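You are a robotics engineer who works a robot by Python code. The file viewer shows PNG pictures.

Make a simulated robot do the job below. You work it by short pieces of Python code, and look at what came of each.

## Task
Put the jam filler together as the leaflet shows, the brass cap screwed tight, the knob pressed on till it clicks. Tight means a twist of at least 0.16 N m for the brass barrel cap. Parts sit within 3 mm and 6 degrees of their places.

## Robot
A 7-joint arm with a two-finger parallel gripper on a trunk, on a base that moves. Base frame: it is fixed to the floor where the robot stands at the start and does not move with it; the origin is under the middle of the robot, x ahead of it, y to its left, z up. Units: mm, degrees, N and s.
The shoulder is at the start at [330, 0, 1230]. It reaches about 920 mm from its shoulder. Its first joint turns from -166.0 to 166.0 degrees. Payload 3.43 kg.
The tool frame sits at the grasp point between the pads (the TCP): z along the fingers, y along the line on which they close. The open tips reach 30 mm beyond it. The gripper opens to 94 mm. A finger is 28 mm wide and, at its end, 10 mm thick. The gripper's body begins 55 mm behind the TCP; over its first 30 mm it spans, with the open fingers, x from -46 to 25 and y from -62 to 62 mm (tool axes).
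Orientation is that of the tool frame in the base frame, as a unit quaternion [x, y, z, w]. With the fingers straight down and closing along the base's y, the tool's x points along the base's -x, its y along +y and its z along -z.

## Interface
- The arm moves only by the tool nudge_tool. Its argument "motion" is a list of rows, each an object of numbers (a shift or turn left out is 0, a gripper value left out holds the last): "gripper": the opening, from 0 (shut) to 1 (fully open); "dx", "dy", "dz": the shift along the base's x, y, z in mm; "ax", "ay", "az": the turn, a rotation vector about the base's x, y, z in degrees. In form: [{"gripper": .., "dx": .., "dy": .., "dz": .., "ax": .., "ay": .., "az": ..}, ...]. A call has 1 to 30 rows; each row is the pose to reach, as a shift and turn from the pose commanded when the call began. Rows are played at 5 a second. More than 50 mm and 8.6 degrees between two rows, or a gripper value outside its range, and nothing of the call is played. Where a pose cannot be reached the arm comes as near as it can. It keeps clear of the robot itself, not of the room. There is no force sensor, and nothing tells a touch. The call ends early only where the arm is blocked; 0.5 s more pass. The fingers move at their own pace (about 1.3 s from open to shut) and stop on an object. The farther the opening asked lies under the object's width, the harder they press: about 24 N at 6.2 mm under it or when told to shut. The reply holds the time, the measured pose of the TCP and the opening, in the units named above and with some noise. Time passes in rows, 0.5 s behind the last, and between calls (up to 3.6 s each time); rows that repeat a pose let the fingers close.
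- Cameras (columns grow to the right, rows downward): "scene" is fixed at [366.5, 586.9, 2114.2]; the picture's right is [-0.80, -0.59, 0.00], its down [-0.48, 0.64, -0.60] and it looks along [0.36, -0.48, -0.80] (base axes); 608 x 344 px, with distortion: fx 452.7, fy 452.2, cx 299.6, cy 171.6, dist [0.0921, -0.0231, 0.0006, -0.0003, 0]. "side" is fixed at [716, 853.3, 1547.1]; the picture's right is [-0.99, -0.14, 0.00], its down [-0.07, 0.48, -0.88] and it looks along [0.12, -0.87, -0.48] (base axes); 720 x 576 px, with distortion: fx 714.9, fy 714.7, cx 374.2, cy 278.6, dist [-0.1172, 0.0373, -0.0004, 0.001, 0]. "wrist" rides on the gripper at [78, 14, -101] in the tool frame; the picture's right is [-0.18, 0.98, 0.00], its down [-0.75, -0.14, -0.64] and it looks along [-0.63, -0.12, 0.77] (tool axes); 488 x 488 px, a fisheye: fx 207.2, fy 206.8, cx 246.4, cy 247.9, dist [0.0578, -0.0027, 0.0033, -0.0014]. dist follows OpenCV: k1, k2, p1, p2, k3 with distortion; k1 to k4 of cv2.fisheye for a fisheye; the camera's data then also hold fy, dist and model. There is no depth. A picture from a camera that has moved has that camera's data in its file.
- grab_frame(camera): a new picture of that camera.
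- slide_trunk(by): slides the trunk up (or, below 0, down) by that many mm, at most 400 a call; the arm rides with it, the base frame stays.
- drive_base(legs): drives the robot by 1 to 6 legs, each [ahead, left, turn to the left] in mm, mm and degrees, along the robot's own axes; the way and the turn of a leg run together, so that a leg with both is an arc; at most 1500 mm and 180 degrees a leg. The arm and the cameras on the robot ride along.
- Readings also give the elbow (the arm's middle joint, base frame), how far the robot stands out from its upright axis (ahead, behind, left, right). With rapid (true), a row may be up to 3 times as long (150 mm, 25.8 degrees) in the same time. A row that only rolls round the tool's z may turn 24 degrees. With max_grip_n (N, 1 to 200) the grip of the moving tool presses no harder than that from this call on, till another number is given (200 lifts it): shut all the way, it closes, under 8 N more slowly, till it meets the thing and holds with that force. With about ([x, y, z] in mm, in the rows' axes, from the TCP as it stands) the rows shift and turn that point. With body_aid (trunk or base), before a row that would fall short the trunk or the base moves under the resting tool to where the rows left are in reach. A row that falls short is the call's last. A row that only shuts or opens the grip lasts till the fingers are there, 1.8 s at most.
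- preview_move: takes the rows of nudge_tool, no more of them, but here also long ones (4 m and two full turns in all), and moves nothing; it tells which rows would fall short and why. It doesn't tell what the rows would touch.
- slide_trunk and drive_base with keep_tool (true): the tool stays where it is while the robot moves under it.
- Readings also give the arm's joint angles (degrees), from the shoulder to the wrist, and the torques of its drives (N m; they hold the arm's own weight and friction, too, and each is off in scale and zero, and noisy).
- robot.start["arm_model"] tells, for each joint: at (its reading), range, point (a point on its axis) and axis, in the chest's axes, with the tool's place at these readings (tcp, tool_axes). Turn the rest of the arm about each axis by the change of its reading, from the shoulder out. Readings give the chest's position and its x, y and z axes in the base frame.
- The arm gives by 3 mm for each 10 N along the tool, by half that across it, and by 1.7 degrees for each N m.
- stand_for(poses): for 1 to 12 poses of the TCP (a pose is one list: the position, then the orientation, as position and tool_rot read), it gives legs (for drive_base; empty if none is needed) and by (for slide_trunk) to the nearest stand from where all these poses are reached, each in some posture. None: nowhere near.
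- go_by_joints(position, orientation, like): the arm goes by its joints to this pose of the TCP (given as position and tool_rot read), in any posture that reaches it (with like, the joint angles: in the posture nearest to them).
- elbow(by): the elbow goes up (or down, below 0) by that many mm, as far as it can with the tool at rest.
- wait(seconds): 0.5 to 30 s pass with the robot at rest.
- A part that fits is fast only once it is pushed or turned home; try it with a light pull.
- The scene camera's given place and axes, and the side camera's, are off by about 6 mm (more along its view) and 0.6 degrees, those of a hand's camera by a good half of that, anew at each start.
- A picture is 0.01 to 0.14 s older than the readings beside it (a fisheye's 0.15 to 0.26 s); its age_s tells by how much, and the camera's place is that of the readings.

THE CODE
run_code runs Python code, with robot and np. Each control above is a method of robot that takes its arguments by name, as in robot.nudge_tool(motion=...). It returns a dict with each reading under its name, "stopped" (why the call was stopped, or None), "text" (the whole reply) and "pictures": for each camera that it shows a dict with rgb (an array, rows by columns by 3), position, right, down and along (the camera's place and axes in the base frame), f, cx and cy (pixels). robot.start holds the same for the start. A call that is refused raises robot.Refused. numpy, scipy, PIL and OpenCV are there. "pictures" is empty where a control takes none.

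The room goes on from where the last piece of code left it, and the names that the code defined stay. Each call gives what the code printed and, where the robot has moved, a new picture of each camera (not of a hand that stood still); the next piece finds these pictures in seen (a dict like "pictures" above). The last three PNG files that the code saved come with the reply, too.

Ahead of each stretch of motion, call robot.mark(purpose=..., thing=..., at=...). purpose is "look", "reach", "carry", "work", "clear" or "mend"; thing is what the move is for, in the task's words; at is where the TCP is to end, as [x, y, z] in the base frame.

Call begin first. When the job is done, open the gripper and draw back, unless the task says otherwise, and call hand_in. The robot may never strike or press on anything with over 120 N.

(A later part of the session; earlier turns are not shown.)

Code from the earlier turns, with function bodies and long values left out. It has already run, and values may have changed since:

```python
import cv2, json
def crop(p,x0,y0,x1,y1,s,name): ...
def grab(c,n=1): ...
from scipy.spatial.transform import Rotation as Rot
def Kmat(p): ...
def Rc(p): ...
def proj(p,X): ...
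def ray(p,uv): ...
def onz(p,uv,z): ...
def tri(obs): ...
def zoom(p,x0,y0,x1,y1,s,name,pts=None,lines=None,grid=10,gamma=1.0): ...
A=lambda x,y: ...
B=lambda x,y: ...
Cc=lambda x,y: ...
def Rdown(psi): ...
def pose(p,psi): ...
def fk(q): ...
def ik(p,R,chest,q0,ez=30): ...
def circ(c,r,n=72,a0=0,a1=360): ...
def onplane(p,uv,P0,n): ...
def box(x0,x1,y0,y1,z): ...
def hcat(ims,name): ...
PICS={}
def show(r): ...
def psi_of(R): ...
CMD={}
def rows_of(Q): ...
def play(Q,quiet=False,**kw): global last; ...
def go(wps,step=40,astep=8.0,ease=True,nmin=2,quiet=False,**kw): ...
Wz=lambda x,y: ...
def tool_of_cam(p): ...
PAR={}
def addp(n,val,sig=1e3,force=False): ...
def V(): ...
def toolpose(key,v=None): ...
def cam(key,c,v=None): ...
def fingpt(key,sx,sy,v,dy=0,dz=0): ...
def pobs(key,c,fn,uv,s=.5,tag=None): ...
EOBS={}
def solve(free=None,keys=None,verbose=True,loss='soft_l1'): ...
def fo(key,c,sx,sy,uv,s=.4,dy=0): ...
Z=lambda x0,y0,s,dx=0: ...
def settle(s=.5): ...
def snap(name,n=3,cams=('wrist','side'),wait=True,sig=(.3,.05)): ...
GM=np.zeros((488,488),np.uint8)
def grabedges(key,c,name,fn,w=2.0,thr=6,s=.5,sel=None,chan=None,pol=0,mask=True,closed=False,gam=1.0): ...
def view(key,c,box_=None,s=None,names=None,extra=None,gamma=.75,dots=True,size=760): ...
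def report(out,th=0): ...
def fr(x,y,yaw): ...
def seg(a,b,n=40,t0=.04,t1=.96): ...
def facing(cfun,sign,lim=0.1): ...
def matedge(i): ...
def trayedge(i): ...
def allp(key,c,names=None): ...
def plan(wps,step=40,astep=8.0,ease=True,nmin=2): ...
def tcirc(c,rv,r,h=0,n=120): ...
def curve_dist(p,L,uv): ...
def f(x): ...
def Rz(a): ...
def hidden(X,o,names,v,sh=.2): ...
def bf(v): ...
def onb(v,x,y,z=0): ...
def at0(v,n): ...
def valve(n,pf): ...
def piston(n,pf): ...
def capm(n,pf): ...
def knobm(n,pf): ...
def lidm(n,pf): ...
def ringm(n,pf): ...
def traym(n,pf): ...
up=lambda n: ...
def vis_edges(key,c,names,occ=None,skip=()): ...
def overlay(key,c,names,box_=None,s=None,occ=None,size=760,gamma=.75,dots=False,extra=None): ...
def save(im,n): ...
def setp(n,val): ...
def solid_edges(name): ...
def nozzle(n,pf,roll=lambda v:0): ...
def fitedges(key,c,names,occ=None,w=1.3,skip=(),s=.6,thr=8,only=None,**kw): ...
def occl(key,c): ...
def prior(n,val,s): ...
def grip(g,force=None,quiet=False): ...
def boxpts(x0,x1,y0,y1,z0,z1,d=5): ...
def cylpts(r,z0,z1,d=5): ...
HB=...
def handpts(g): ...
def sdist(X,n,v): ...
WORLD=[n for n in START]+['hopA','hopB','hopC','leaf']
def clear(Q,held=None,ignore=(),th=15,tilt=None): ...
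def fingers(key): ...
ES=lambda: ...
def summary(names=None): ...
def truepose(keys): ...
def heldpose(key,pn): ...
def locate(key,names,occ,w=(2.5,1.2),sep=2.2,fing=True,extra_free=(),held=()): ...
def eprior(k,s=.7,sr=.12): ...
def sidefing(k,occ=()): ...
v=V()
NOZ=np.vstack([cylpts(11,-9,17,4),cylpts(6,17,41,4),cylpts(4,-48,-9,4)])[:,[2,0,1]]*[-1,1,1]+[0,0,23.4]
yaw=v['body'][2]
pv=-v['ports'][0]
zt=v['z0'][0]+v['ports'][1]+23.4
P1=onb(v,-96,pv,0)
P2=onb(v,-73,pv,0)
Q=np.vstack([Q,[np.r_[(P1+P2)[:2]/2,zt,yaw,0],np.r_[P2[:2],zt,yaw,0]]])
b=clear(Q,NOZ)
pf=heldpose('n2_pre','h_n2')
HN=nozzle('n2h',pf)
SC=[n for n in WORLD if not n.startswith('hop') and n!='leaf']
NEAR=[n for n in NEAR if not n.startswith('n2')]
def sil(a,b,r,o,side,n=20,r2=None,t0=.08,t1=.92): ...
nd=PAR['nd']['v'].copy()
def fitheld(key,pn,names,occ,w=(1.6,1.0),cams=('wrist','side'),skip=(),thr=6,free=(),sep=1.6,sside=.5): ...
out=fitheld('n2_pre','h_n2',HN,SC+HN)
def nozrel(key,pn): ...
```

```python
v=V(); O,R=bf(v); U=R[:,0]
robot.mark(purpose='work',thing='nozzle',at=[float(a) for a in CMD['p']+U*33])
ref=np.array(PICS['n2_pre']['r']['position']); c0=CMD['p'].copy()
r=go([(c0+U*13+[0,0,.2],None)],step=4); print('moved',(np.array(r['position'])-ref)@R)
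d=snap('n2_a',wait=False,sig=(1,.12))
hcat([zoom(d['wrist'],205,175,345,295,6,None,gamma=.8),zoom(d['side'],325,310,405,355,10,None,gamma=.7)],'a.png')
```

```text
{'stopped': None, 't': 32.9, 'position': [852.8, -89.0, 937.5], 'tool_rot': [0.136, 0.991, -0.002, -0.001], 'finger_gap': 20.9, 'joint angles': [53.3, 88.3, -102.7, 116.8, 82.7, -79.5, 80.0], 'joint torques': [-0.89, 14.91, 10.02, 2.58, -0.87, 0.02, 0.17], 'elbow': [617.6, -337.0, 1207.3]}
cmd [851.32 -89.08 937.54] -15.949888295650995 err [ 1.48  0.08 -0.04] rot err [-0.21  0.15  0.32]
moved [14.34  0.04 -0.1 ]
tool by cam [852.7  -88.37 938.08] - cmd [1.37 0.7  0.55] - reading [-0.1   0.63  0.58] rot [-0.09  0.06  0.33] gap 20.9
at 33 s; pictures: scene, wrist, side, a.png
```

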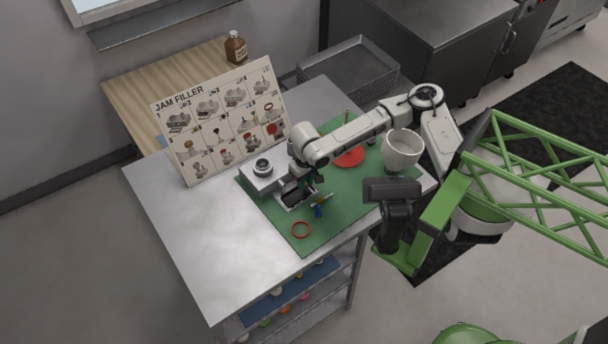

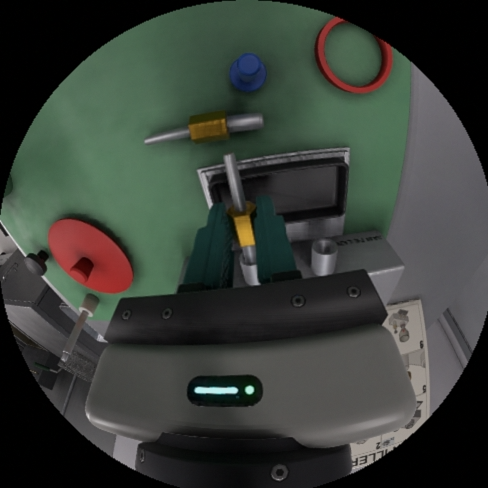

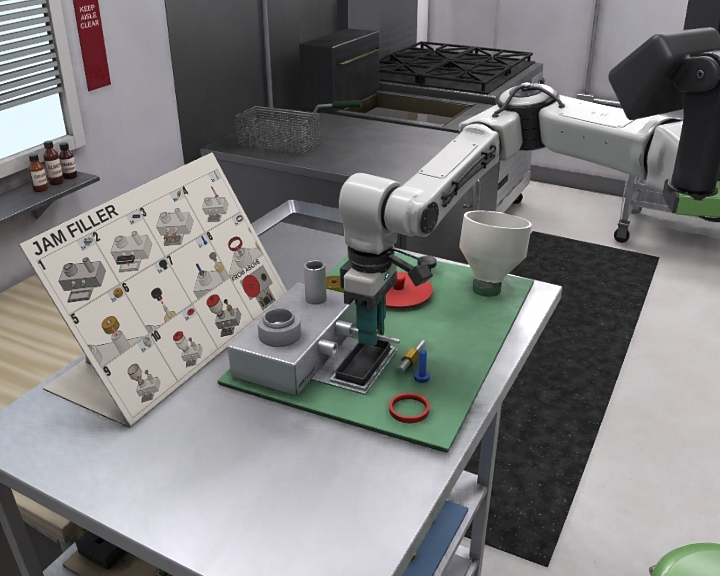

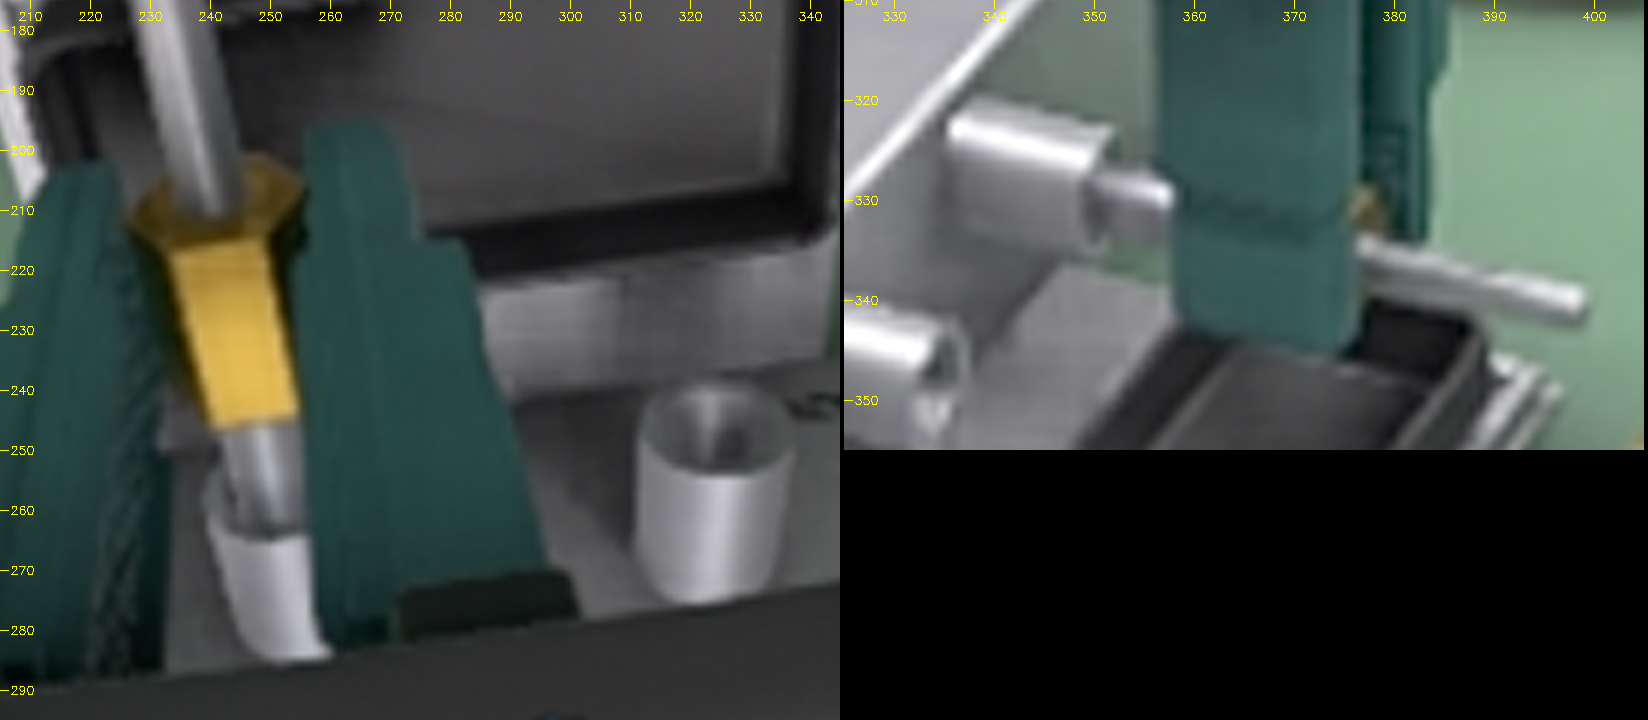

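```python
r=go([(c0+U*32.5+[0,0,.2],None)],step=4.5); print('moved',(np.array(r['position'])-ref)@R)
d=snap('n2_b',sig=(1,.12)); eprior('n2_b')
pf=heldpose('n2_b','h_n2'); HN=nozzle('n2h',pf)
locate('n2_b',['mat','n1B','n1S','valveD','ring','lidD'],SC+HN)
nozrel('n2_b','h_n2')
hcat([overlay('n2_b','wrist',['portR','portL','frame','body']+HN,[190,140,380,295],5,SC+HN+fingers('n2_b')),overlay('n2_b','side',['portR','portL']+HN,[310,310,400,360],9,SC+HN+fingers('n2_b'))],'a.png')
def imshift(k1,k2,c,b):
    x0,y0,x1,y1=b; g=[cv2.cvtColor(PICS[k][c]['f32'],cv2.COLOR_RGB2GRAY)[y0:y1,x0:x1] for k in(k1,k2)]
    M=np.eye(2,3,dtype=np.float32); cc,M=cv2.findTransformECC(g[0],g[1],M,cv2.MOTION_TRANSLATION); return M[:,2]
print('body shift px',imshift('p0','n2_b','side',[225,300,305,398]),imshift('p0','n2_b','side',[300,255,328,308]))
```

```text
{'stopped': None, 't': 34.3, 'position': [870.0, -95.2, 937.4], 'tool_rot': [0.136, 0.991, -0.002, -0.002], 'finger_gap': 20.9, 'joint angles': [52.0, 88.0, -102.1, 112.7, 83.5, -79.8, 77.2], 'joint torques': [-2.01, 14.98, 10.74, 1.86, -1.24, 0.29, 0.22], 'elbow': [626.1, -329.5, 1204.8]}
cmd [870.07 -94.43 937.54] -15.949888295650995 err [-0.07 -0.77 -0.14] rot err [-0.2   0.26  0.32]
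moved [32.58 -1.19 -0.2 ]
tool by cam [869.46 -95.21 938.  ] - cmd [-0.61 -0.77  0.46] - reading [-0.54  0.09  0.6 ] rot [-0.01  0.17  0.43] gap 20.9
n2_b 373 e [-0.38  0.49 -0.44 -0.19  0.07 -0.09] +- [0.1  0.12 0.15 0.03 0.08 0.03]
n2_b [869.12 -94.25 937.55] -reading [-0.88  1.05  0.15] -cam [-0.34  0.96 -0.45] -cmd [-0.95  0.19  0.02] rot-cmd [-0.19  0.24  0.34]
stem end (u,v,z) [ -1.09 -30.13  42.77] axis deg (yaw,pitch) [-0.05 -0.23] ports [29.95 43.47 24.89]
body shift px [0.02 0.01] [-0.   -0.02]
at 35 s; pictures: scene, wrist, side, a.png
```

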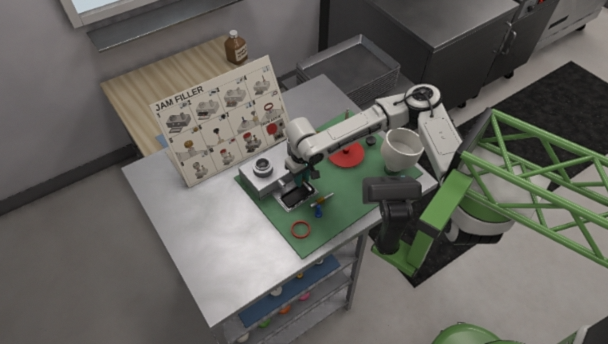

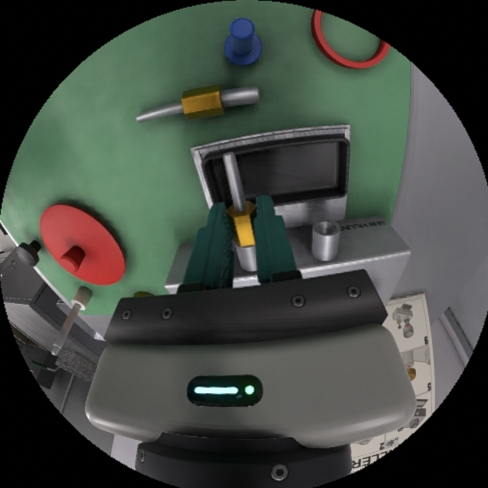

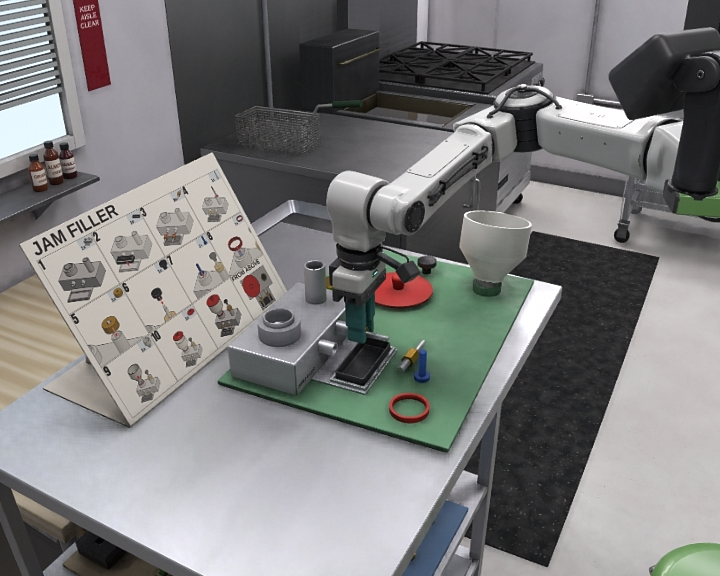

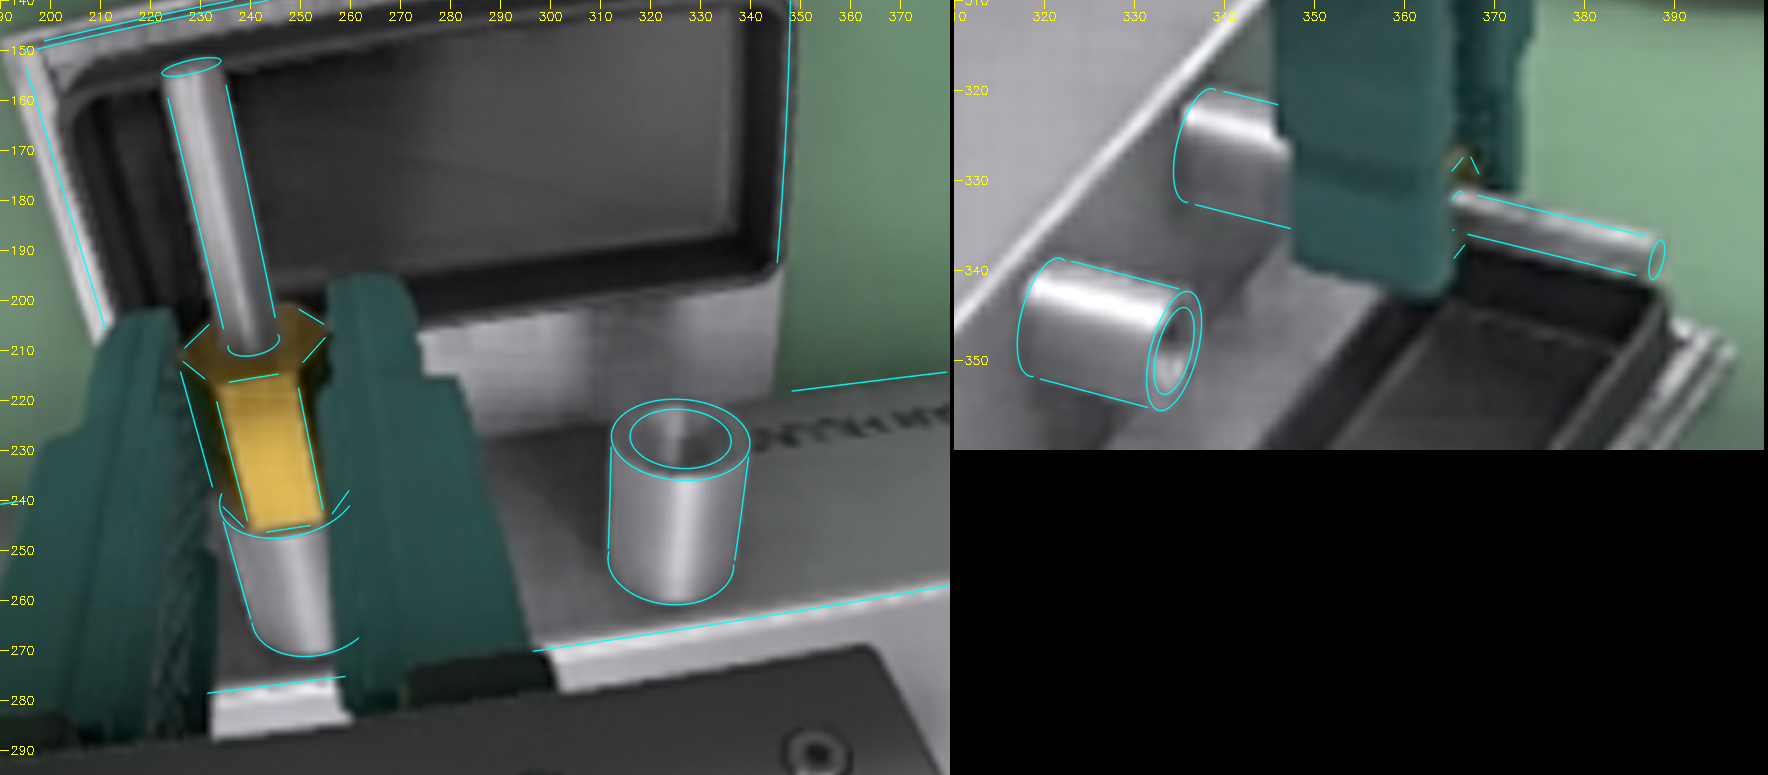

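```python
r=go([(c0+U*35+[0,0,.2],None)],step=2); print('moved',(np.array(r['position'])-ref)@R)
d=snap('n2_c',sig=(1,.12)); eprior('n2_c')
pf=heldpose('n2_c','h_n2'); HN=nozzle('n2h',pf)
locate('n2_c',['mat','n1B','n1S','valveD','ring','lidD'],SC+HN)
nozrel('n2_c','h_n2')
print('body shift px',imshift('p0','n2_c','side',[225,300,305,398]),'nozzle in hand',imshift('n2_b','n2_c','wrist',[232,205,254,243]),'tip in side',imshift('n2_b','n2_c','side',[376,331,394,341]),'portL in wrist',imshift('n2_b','n2_c','wrist',[305,215,345,266]))
hcat([zoom(PICS[k]['wrist'],215,190,275,280,10,None) for k in('n2_b','n2_c')],'a.png')
```

```text
{'stopped': None, 't': 35.5, 'position': [870.2, -95.2, 937.6], 'tool_rot': [0.136, 0.991, 0.0, -0.003], 'finger_gap': 20.9, 'joint angles': [51.9, 88.0, -102.0, 112.4, 83.9, -79.9, 77.0], 'joint torques': [-1.64, 16.75, 11.56, -0.63, -2.23, 0.61, 0.17], 'elbow': [626.9, -332.2, 1206.6]}
cmd [872.48 -95.12 937.54] -15.949888295650995 err [-2.28 -0.08  0.06] rot err [0.05 0.34 0.32]
moved [32.77 -1.14  0.  ]
tool by cam [871.04 -93.87 937.56] - cmd [-1.44  1.25  0.02] - reading [ 0.74  1.23 -0.04] rot [-0.    0.44  0.21] gap 20.9
n2_c 368 e [-1.71 -0.81  0.2  -0.17  0.1   0.05] +- [0.1  0.12 0.16 0.04 0.08 0.03]
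n2_c [869.36 -94.22 937.76] -reading [-0.94  0.88  0.16] -cam [-1.68 -0.34  0.2 ] -cmd [-3.12  0.9   0.22] rot-cmd [-0.17  0.55  0.25]
stem end (u,v,z) [ -1.   -30.13  42.77] axis deg (yaw,pitch) [-0.14 -0.53] ports [29.95 43.47 24.89]
body shift px [0.02 0.01] nozzle in hand [0.04 0.25] tip in side [-0.13 -0.02] portL in wrist [-0.07 -0.09]
at 36 s; pictures: scene, wrist, side, a.png
```

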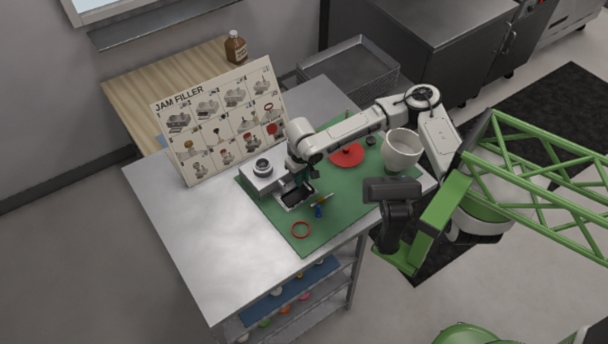

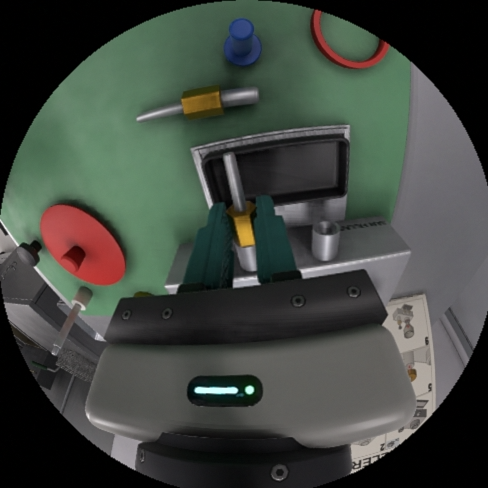

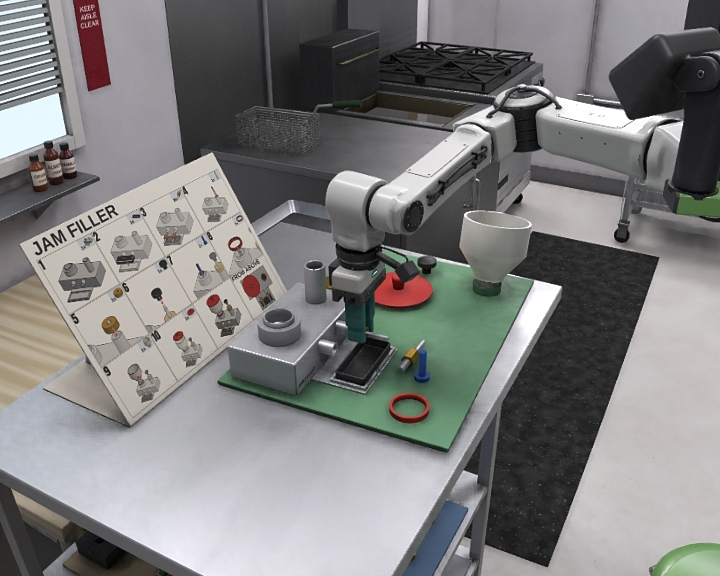

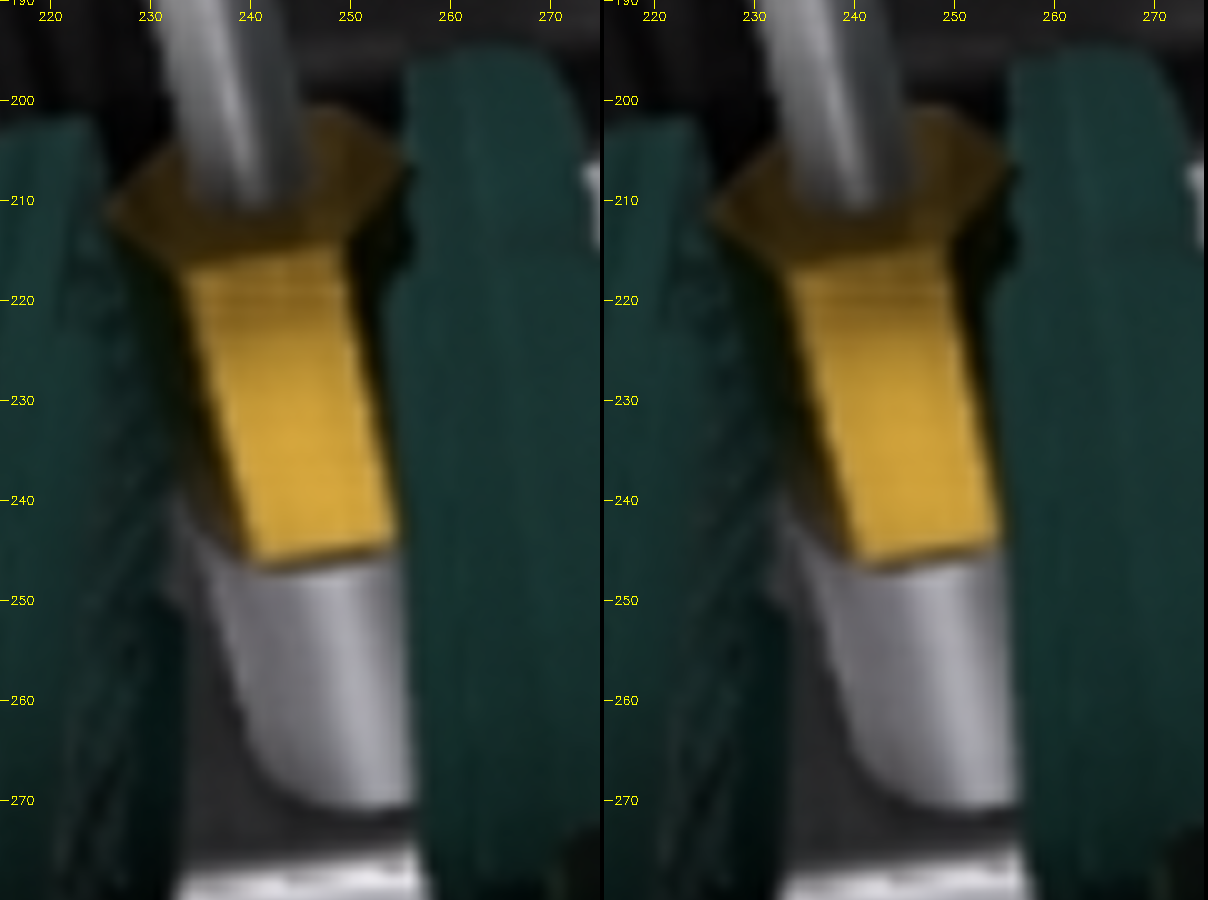

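```python
r=go([(c0+U*31.0+[0,0,.2],None)],step=2.5); print('moved',(np.array(r['position'])-ref)@R)
d=snap('n2_d',sig=(1,.12))
print('nozzle in hand',imshift('n2_c','n2_d','wrist',[232,205,254,243]),'tip in side',imshift('n2_c','n2_d','side',[376,331,394,341]),'portL in wrist',imshift('n2_c','n2_d','wrist',[305,215,345,266]))
hcat([zoom(PICS[k]['wrist'],215,190,275,280,10,None) for k in('n2_c','n2_d')],'a.png')
```

```text
{'stopped': None, 't': 36.5, 'position': [870.1, -95.1, 937.4], 'tool_rot': [0.136, 0.991, -0.001, -0.001], 'finger_gap': 20.9, 'joint angles': [52.0, 87.9, -102.0, 112.7, 83.6, -79.9, 77.2], 'joint torques': [-0.76, 15.21, 10.86, 2.22, -1.27, 0.1, 0.21], 'elbow': [626.1, -329.6, 1204.5]}
cmd [868.63 -94.02 937.54] -15.949888295650995 err [ 1.47 -1.08 -0.14] rot err [-0.1   0.13  0.32]
moved [32.65 -1.07 -0.2 ]
tool by cam [871.19 -94.06 937.  ] - cmd [ 2.56 -0.03 -0.54] - reading [ 1.09  1.04 -0.4 ] rot [-0.    0.16  0.3 ] gap 20.9
nozzle in hand [-0.05 -0.5 ] tip in side [-0.78  0.56] portL in wrist [-0.03  0.08]
at 37 s; pictures: scene, wrist, side, a.png
```

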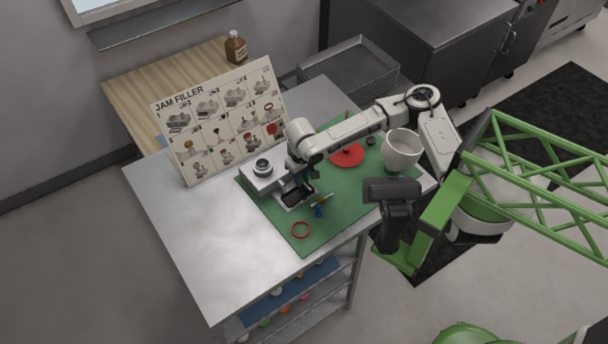

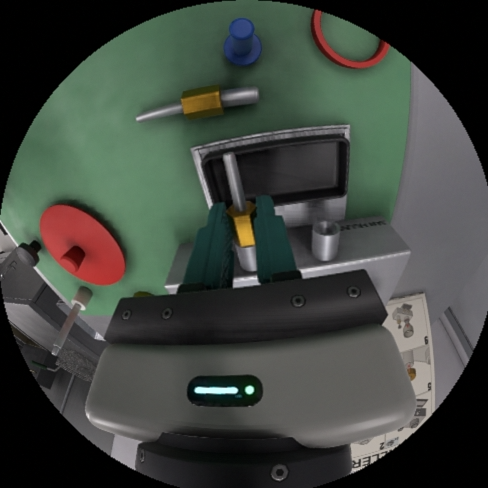

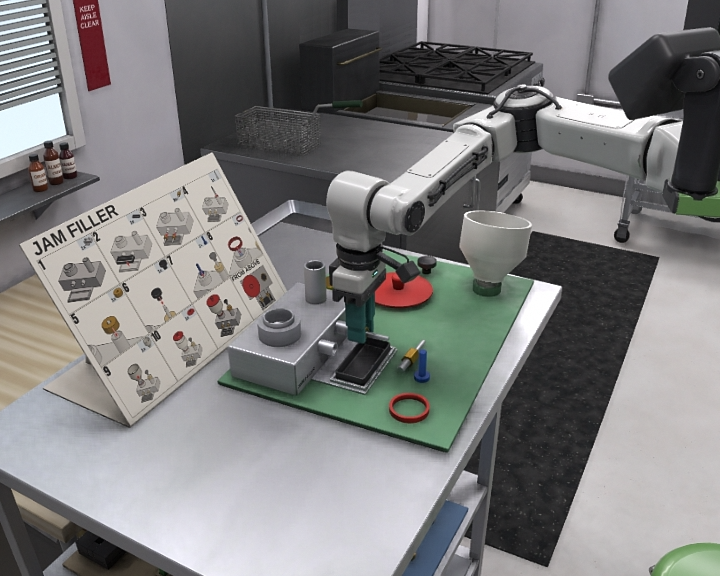

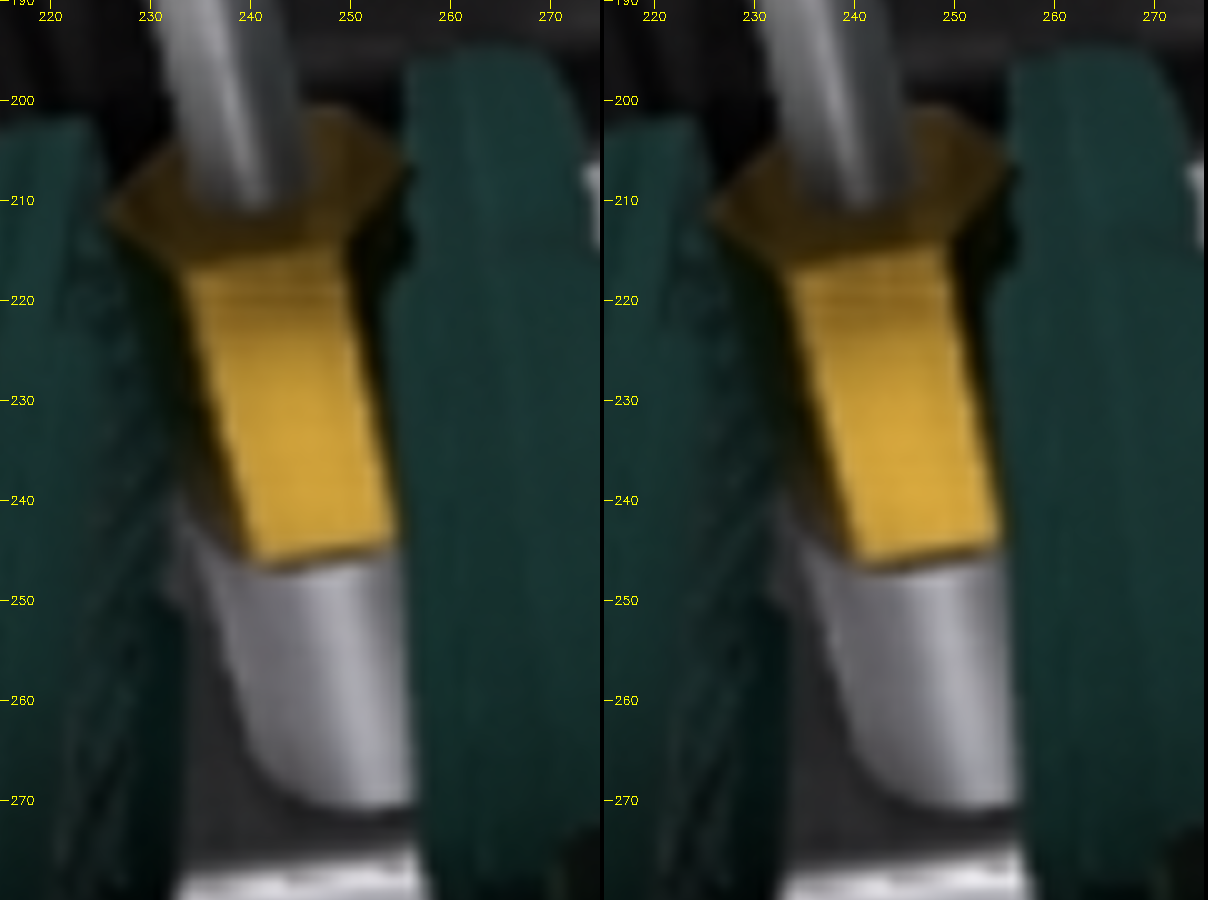

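```python
r=go([(c0+U*29.6+[0,0,.2],None)],step=2.5,nmin=1); print('moved',(np.array(r['position'])-ref)@R)
d=snap('n2_e',sig=(1,.12)); print(d['r']['joint torques'])
print('portL in wrist',imshift('n2_c','n2_e','wrist',[305,215,345,266]),'gripper in side',imshift('n2_c','n2_e','side',[328,245,400,315]))
hcat([zoom(PICS[k]['wrist'],215,190,275,280,10,None) for k in('n2_c','n2_e')],'a.png')
```

```text
{'stopped': None, 't': 37.4, 'position': [869.2, -93.5, 937.6], 'tool_rot': [0.136, 0.991, -0.001, -0.001], 'finger_gap': 20.9, 'joint angles': [52.1, 87.9, -102.0, 113.0, 83.5, -79.9, 77.4], 'joint torques': [-0.3, 15.86, 11.21, 2.8, -0.95, -0.11, 0.24], 'elbow': [627.5, -330.1, 1207.9]}
cmd [867.29 -93.64 937.54] -15.949888295650995 err [1.91 0.14 0.06] rot err [-0.1   0.13  0.32]
moved [31.35  0.22  0.  ]
tool by cam [868.52 -92.32 936.58] - cmd [ 1.24  1.32 -0.96] - reading [-0.38  0.68 -0.72] rot [-0.12  0.16  0.34] gap 20.9
[-0.66, 15.52, 10.43, 3.3, -0.9, 0.03, 0.18]
portL in wrist [-0.42  1.55] gripper in side [1.24 0.29]
at 38 s; pictures: scene, wrist, side, a.png
```

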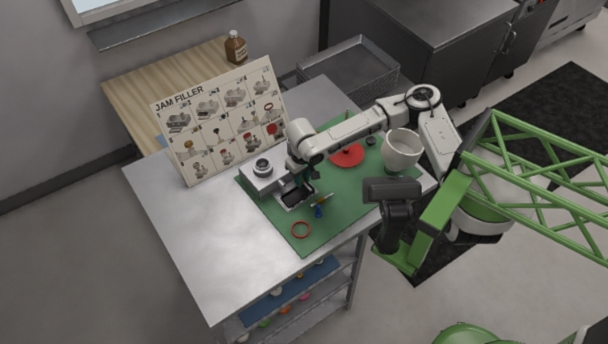

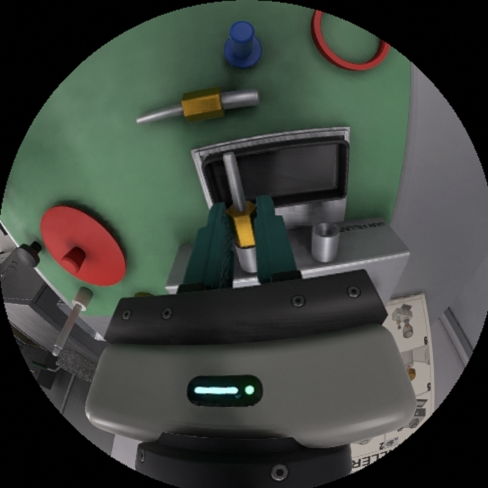

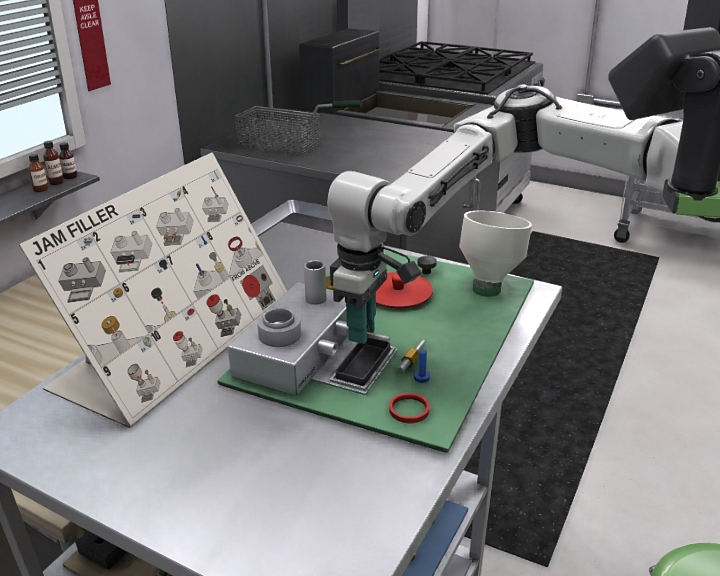

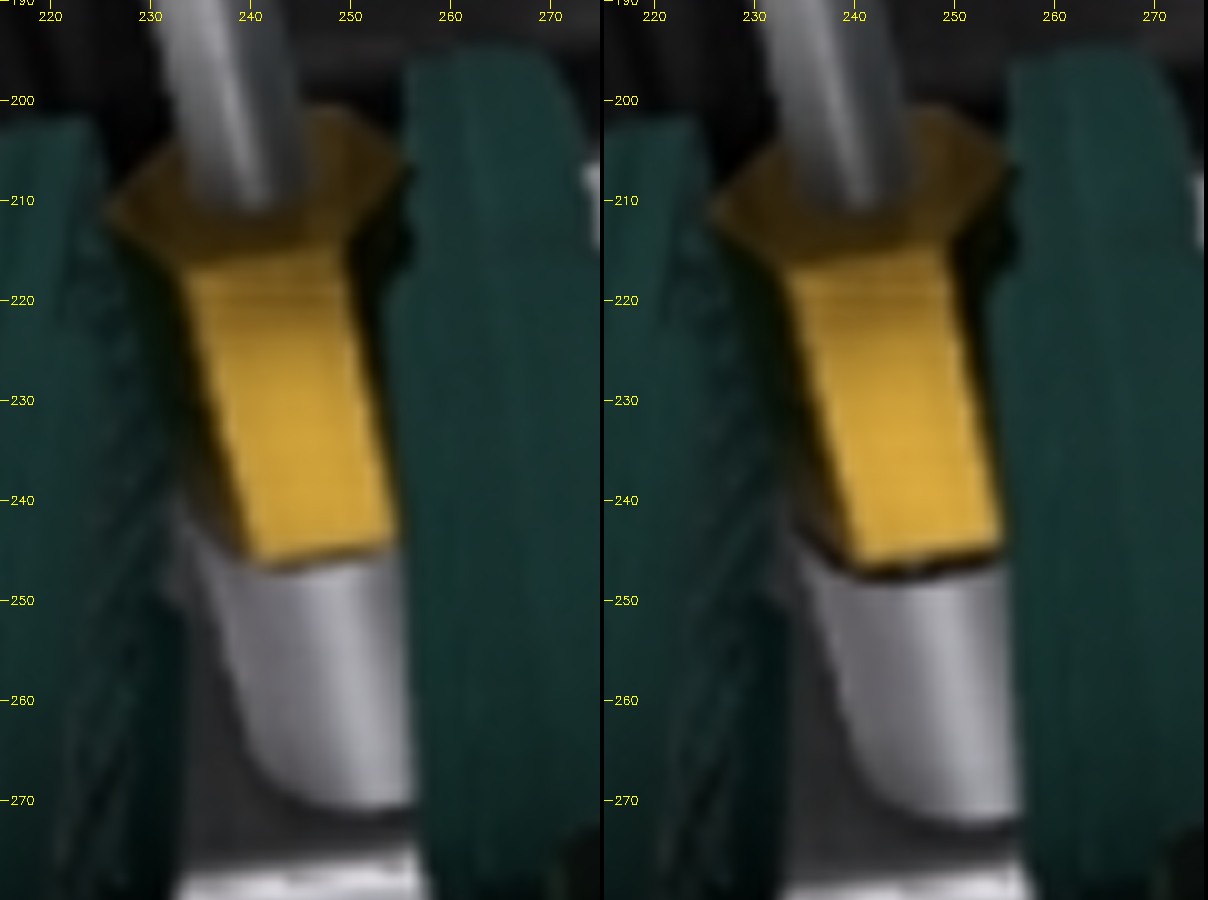

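```python
r=go([(c0+U*33.6+[0,0,.2],None)],step=2.2); print('moved',(np.array(r['position'])-ref)@R)
robot.mark(purpose='clear',thing='nozzle',at=[float(a) for a in CMD['p']+[0,0,40]])
grip(38,quiet=True)
d=snap('n2_rel',sig=(1,.12),wait=False)
addp('nRp',[-37.7,-29.95,43.3,0,0,0],[1.5,.5,.5,30,2,2]); addp('nLp',[-37.7,29.95,43.3,0,0,0],[1.5,.5,.5,30,2,2])
def bodypose(pn):
    def pf(v):
        O,R=bf(v); h=v[pn]; return O+R@h[:3],R@Rot.from_rotvec(np.radians(h[3:])).as_matrix()
    return pf
NR=nozzle('nR',bodypose('nRp')); WORLD+=NR
hcat([zoom(d['wrist'],205,140,295,290,6,None),zoom(d['side'],310,310,400,360,9,None,gamma=.7)],'a.png')
```

```text
{'stopped': None, 't': 38.5, 'position': [869.8, -93.5, 939.0], 'tool_rot': [0.136, 0.991, 0.0, -0.003], 'finger_gap': 20.9, 'joint angles': [51.8, 88.4, -102.4, 112.5, 83.9, -79.3, 77.1], 'joint torques': [-1.03, 16.41, 11.81, 0.87, -1.65, 0.02, 0.12], 'elbow': [628.4, -329.8, 1210.6]}
cmd [871.13 -94.74 937.54] -15.949888295650995 err [-1.33  1.24  1.46] rot err [0.05 0.34 0.32]
moved [31.92  0.39  1.4 ]
tool by cam [871.42 -94.45 939.06] - cmd [0.29 0.28 1.53] - reading [ 1.22  1.95 -0.54] rot [-0.    0.03 -0.18] gap 37.9
at 40 s; pictures: scene, wrist, side, a.png
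```

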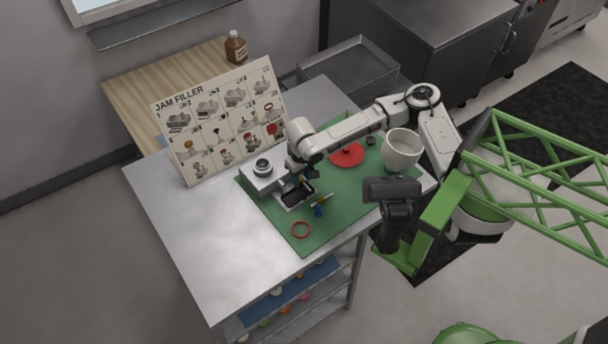

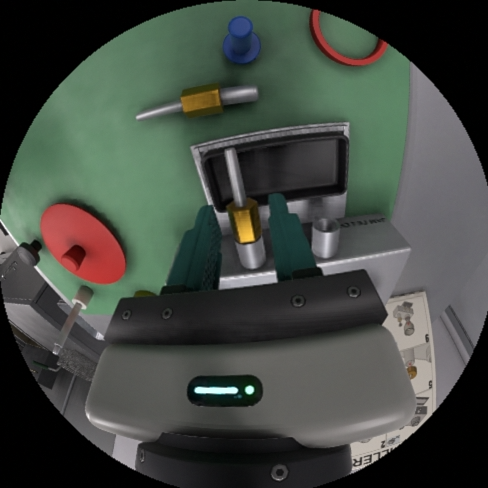

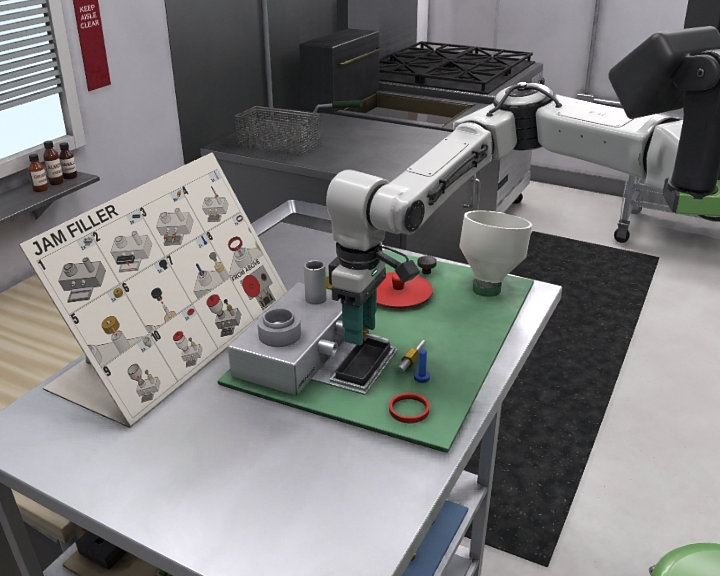

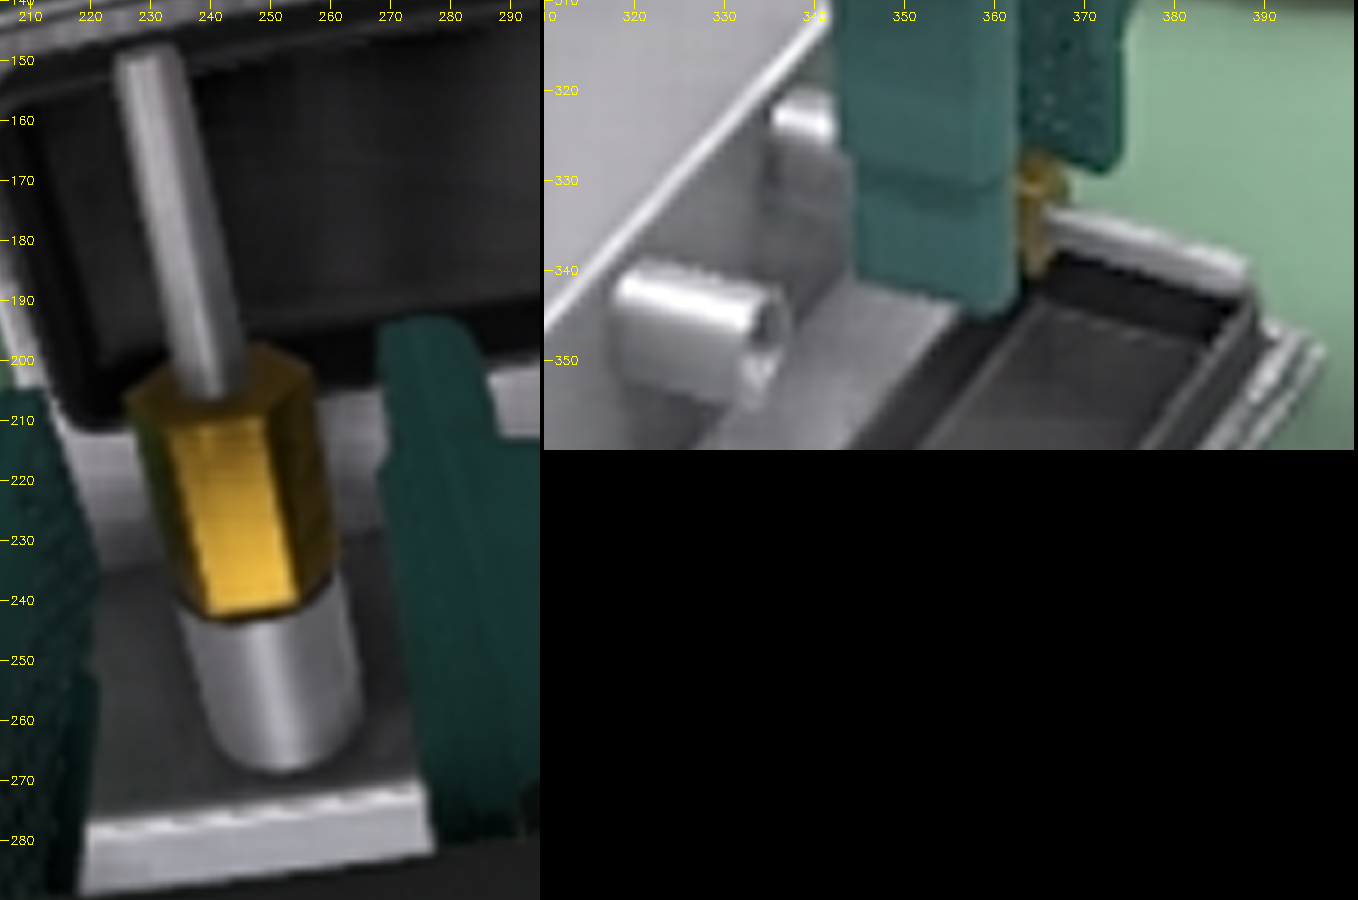

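```python
SC=[n for n in WORLD if not n.startswith('hop') and n!='leaf']
locate('n2_rel',['mat','n1B','n1S','valveD','ring','lidD','portL','portR'],SC)
PAR['nRp']['v'][:]=[-38.2,-29.95,42.2,0,-2,0]; PAR['nRp']['s'][2]=1.5
out=fitheld('n2_rel','nRp',NR,SC)
hcat([overlay('n2_rel','wrist',['portR']+NR,[205,140,295,290],6,SC+fingers('n2_rel'),dots=True),overlay('n2_rel','side',['portR']+NR,[330,310,400,355],12,SC+fingers('n2_rel'),dots=True)],'a.png')
```

```text
n2_rel 455 e [-1.3  -0.93  0.32 -0.16 -0.08  0.16] +- [0.09 0.06 0.09 0.02 0.07 0.03]
n2_rel [870.16 -94.91 939.39] -reading [-0.04  1.49 -0.21] -cam [-1.26 -0.46  0.32] -cmd [-0.97 -0.17  1.85] rot-cmd [-0.17 -0.04 -0.02]
nRp [-38.08 -29.95  41.38   1.46  -1.8   -0.58] +- [0.14 0.1  0.39 0.79 0.65 0.19]
at 40 s; pictures: a.png
```

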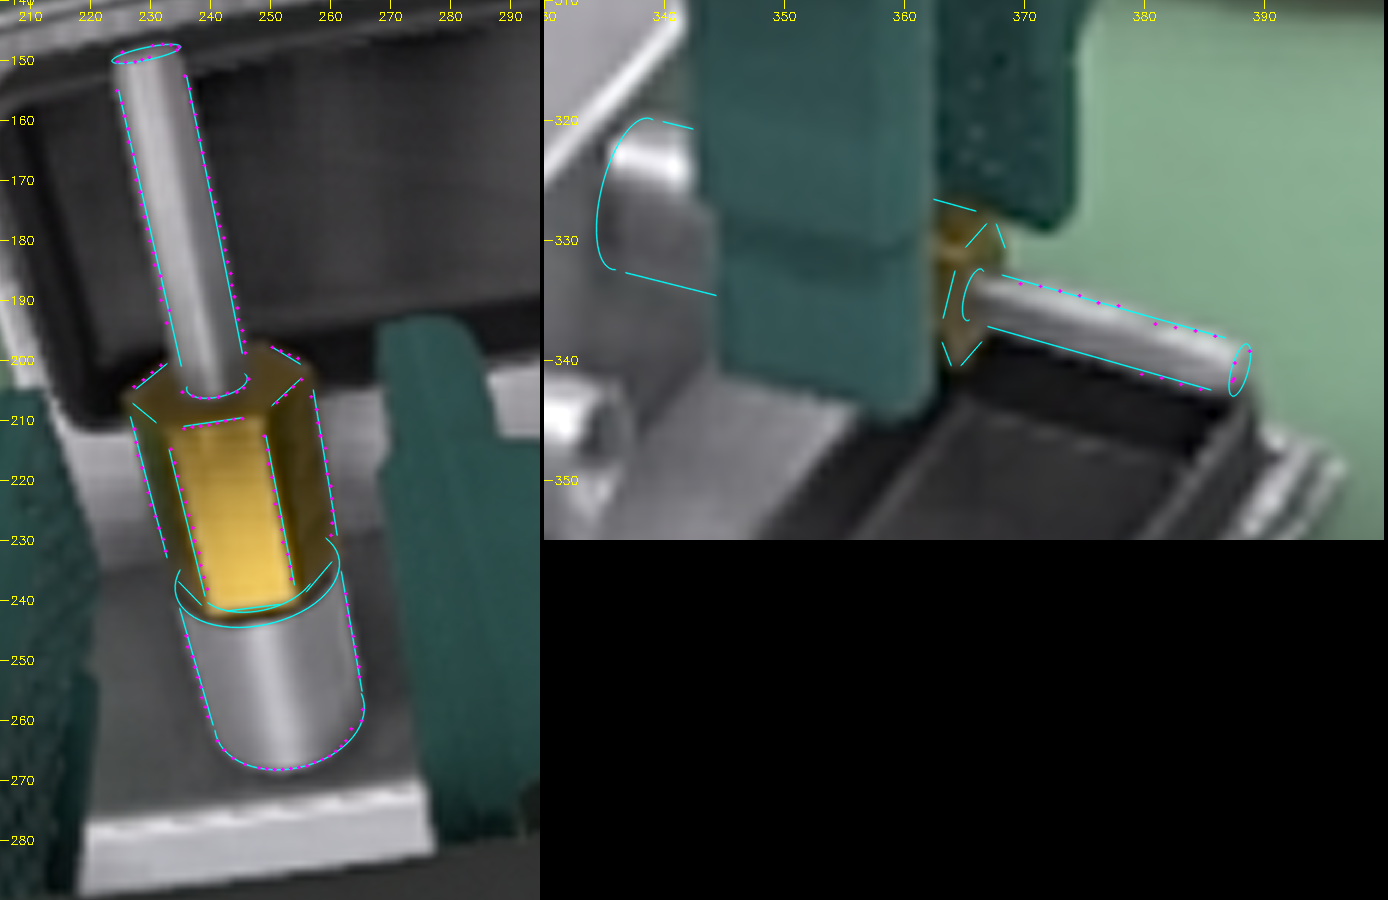

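```python
def handpts(g): return np.vstack([HB]+[boxpts(-14,14,s*g/2,s*(g/2+10.3),2,30,3.5) for s in(-1,1)]+[boxpts(-15,15,s*g/2,s*(g/2+15.5),-55,2,5) for s in(-1,1)])
v=V(); n1=at0(v,'n1p')+Rz(v['n1p'][2])@[-5.3,0,0]-U*1.0; print(n1)
robot.mark(purpose='reach',thing='nozzle',at=[float(n1[0]),float(n1[1]),902])
Q=plan([(CMD['p']+[-1,0,28],yaw+1,38),([825,-92,970],25,31),([n1[0],n1[1],954],v['n1p'][2],31)],astep=8.4)
b=clear(Q); assert min(x[0] for k,x in b.items() if k[1]!='mat')>4
play(Q); d=snap('n1_hi',sig=(1,.12)); eprior('n1_hi')
locate('n1_hi',NEAR,SC)
clear(plan([([n1[0],n1[1],902.6],None)]))
save(overlay('n1_hi','wrist',SC,[40,60,440,310],3.8,SC),'a.png')
```

```text
[784.63 -89.48 870.47]
rows 13 clearance: hand-nRB 8.1@0.2, hand-portR 8.6@0.2, hand-nRS 13.0@0.2, hand-nRT 14.2@13.0
{'stopped': None, 't': 42.8, 'position': [784.4, -89.9, 955.7], 'tool_rot': [-0.574, 0.819, 0.0, 0.001], 'finger_gap': 30.8, 'joint angles': [59.8, 92.5, -103.9, 131.1, 82.7, -77.8, 1.5], 'joint torques': [-1.04, 13.15, 9.8, 2.15, -1.03, -0.05, 0.14], 'elbow': [591.1, -364.9, 1233.9]}
cmd [784.63 -89.48 954.  ] 70.32996737334828 err [-0.23 -0.42  1.7 ] rot err [ 0.07 -0.09 -0.28]
tool by cam [785.   -89.31 954.51] - cmd [0.37 0.17 0.51] - reading [ 0.3   0.59 -0.79] rot [ 0.14 -0.06  0.01] gap 30.8
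n1_hi 349 e [ 0.64 -0.4   0.55 -0.06  0.08 -0.03] +- [0.11 0.11 0.1  0.06 0.05 0.04]
n1_hi [785.17 -89.64 955.06] -reading [ 0.47  0.26 -0.24] -cam [ 0.18 -0.33  0.55] -cmd [ 0.54 -0.16  1.06] rot-cmd [ 0.08  0.03 -0.02]
rows 2 clearance: hand-mat 2.1@2.0, hand-n1B 3.7@2.0, hand-nRT 3.7@2.0, hand-plate 6.0@2.0, hand-frame 8.2@2.0, hand-n1S 9.7@2.0, hand-n1T 11.0@2.0, hand-valveD 11.9@2.0, hand-trayS 13.2@1.5
at 43 s; pictures: scene, wrist, side, a.png
```

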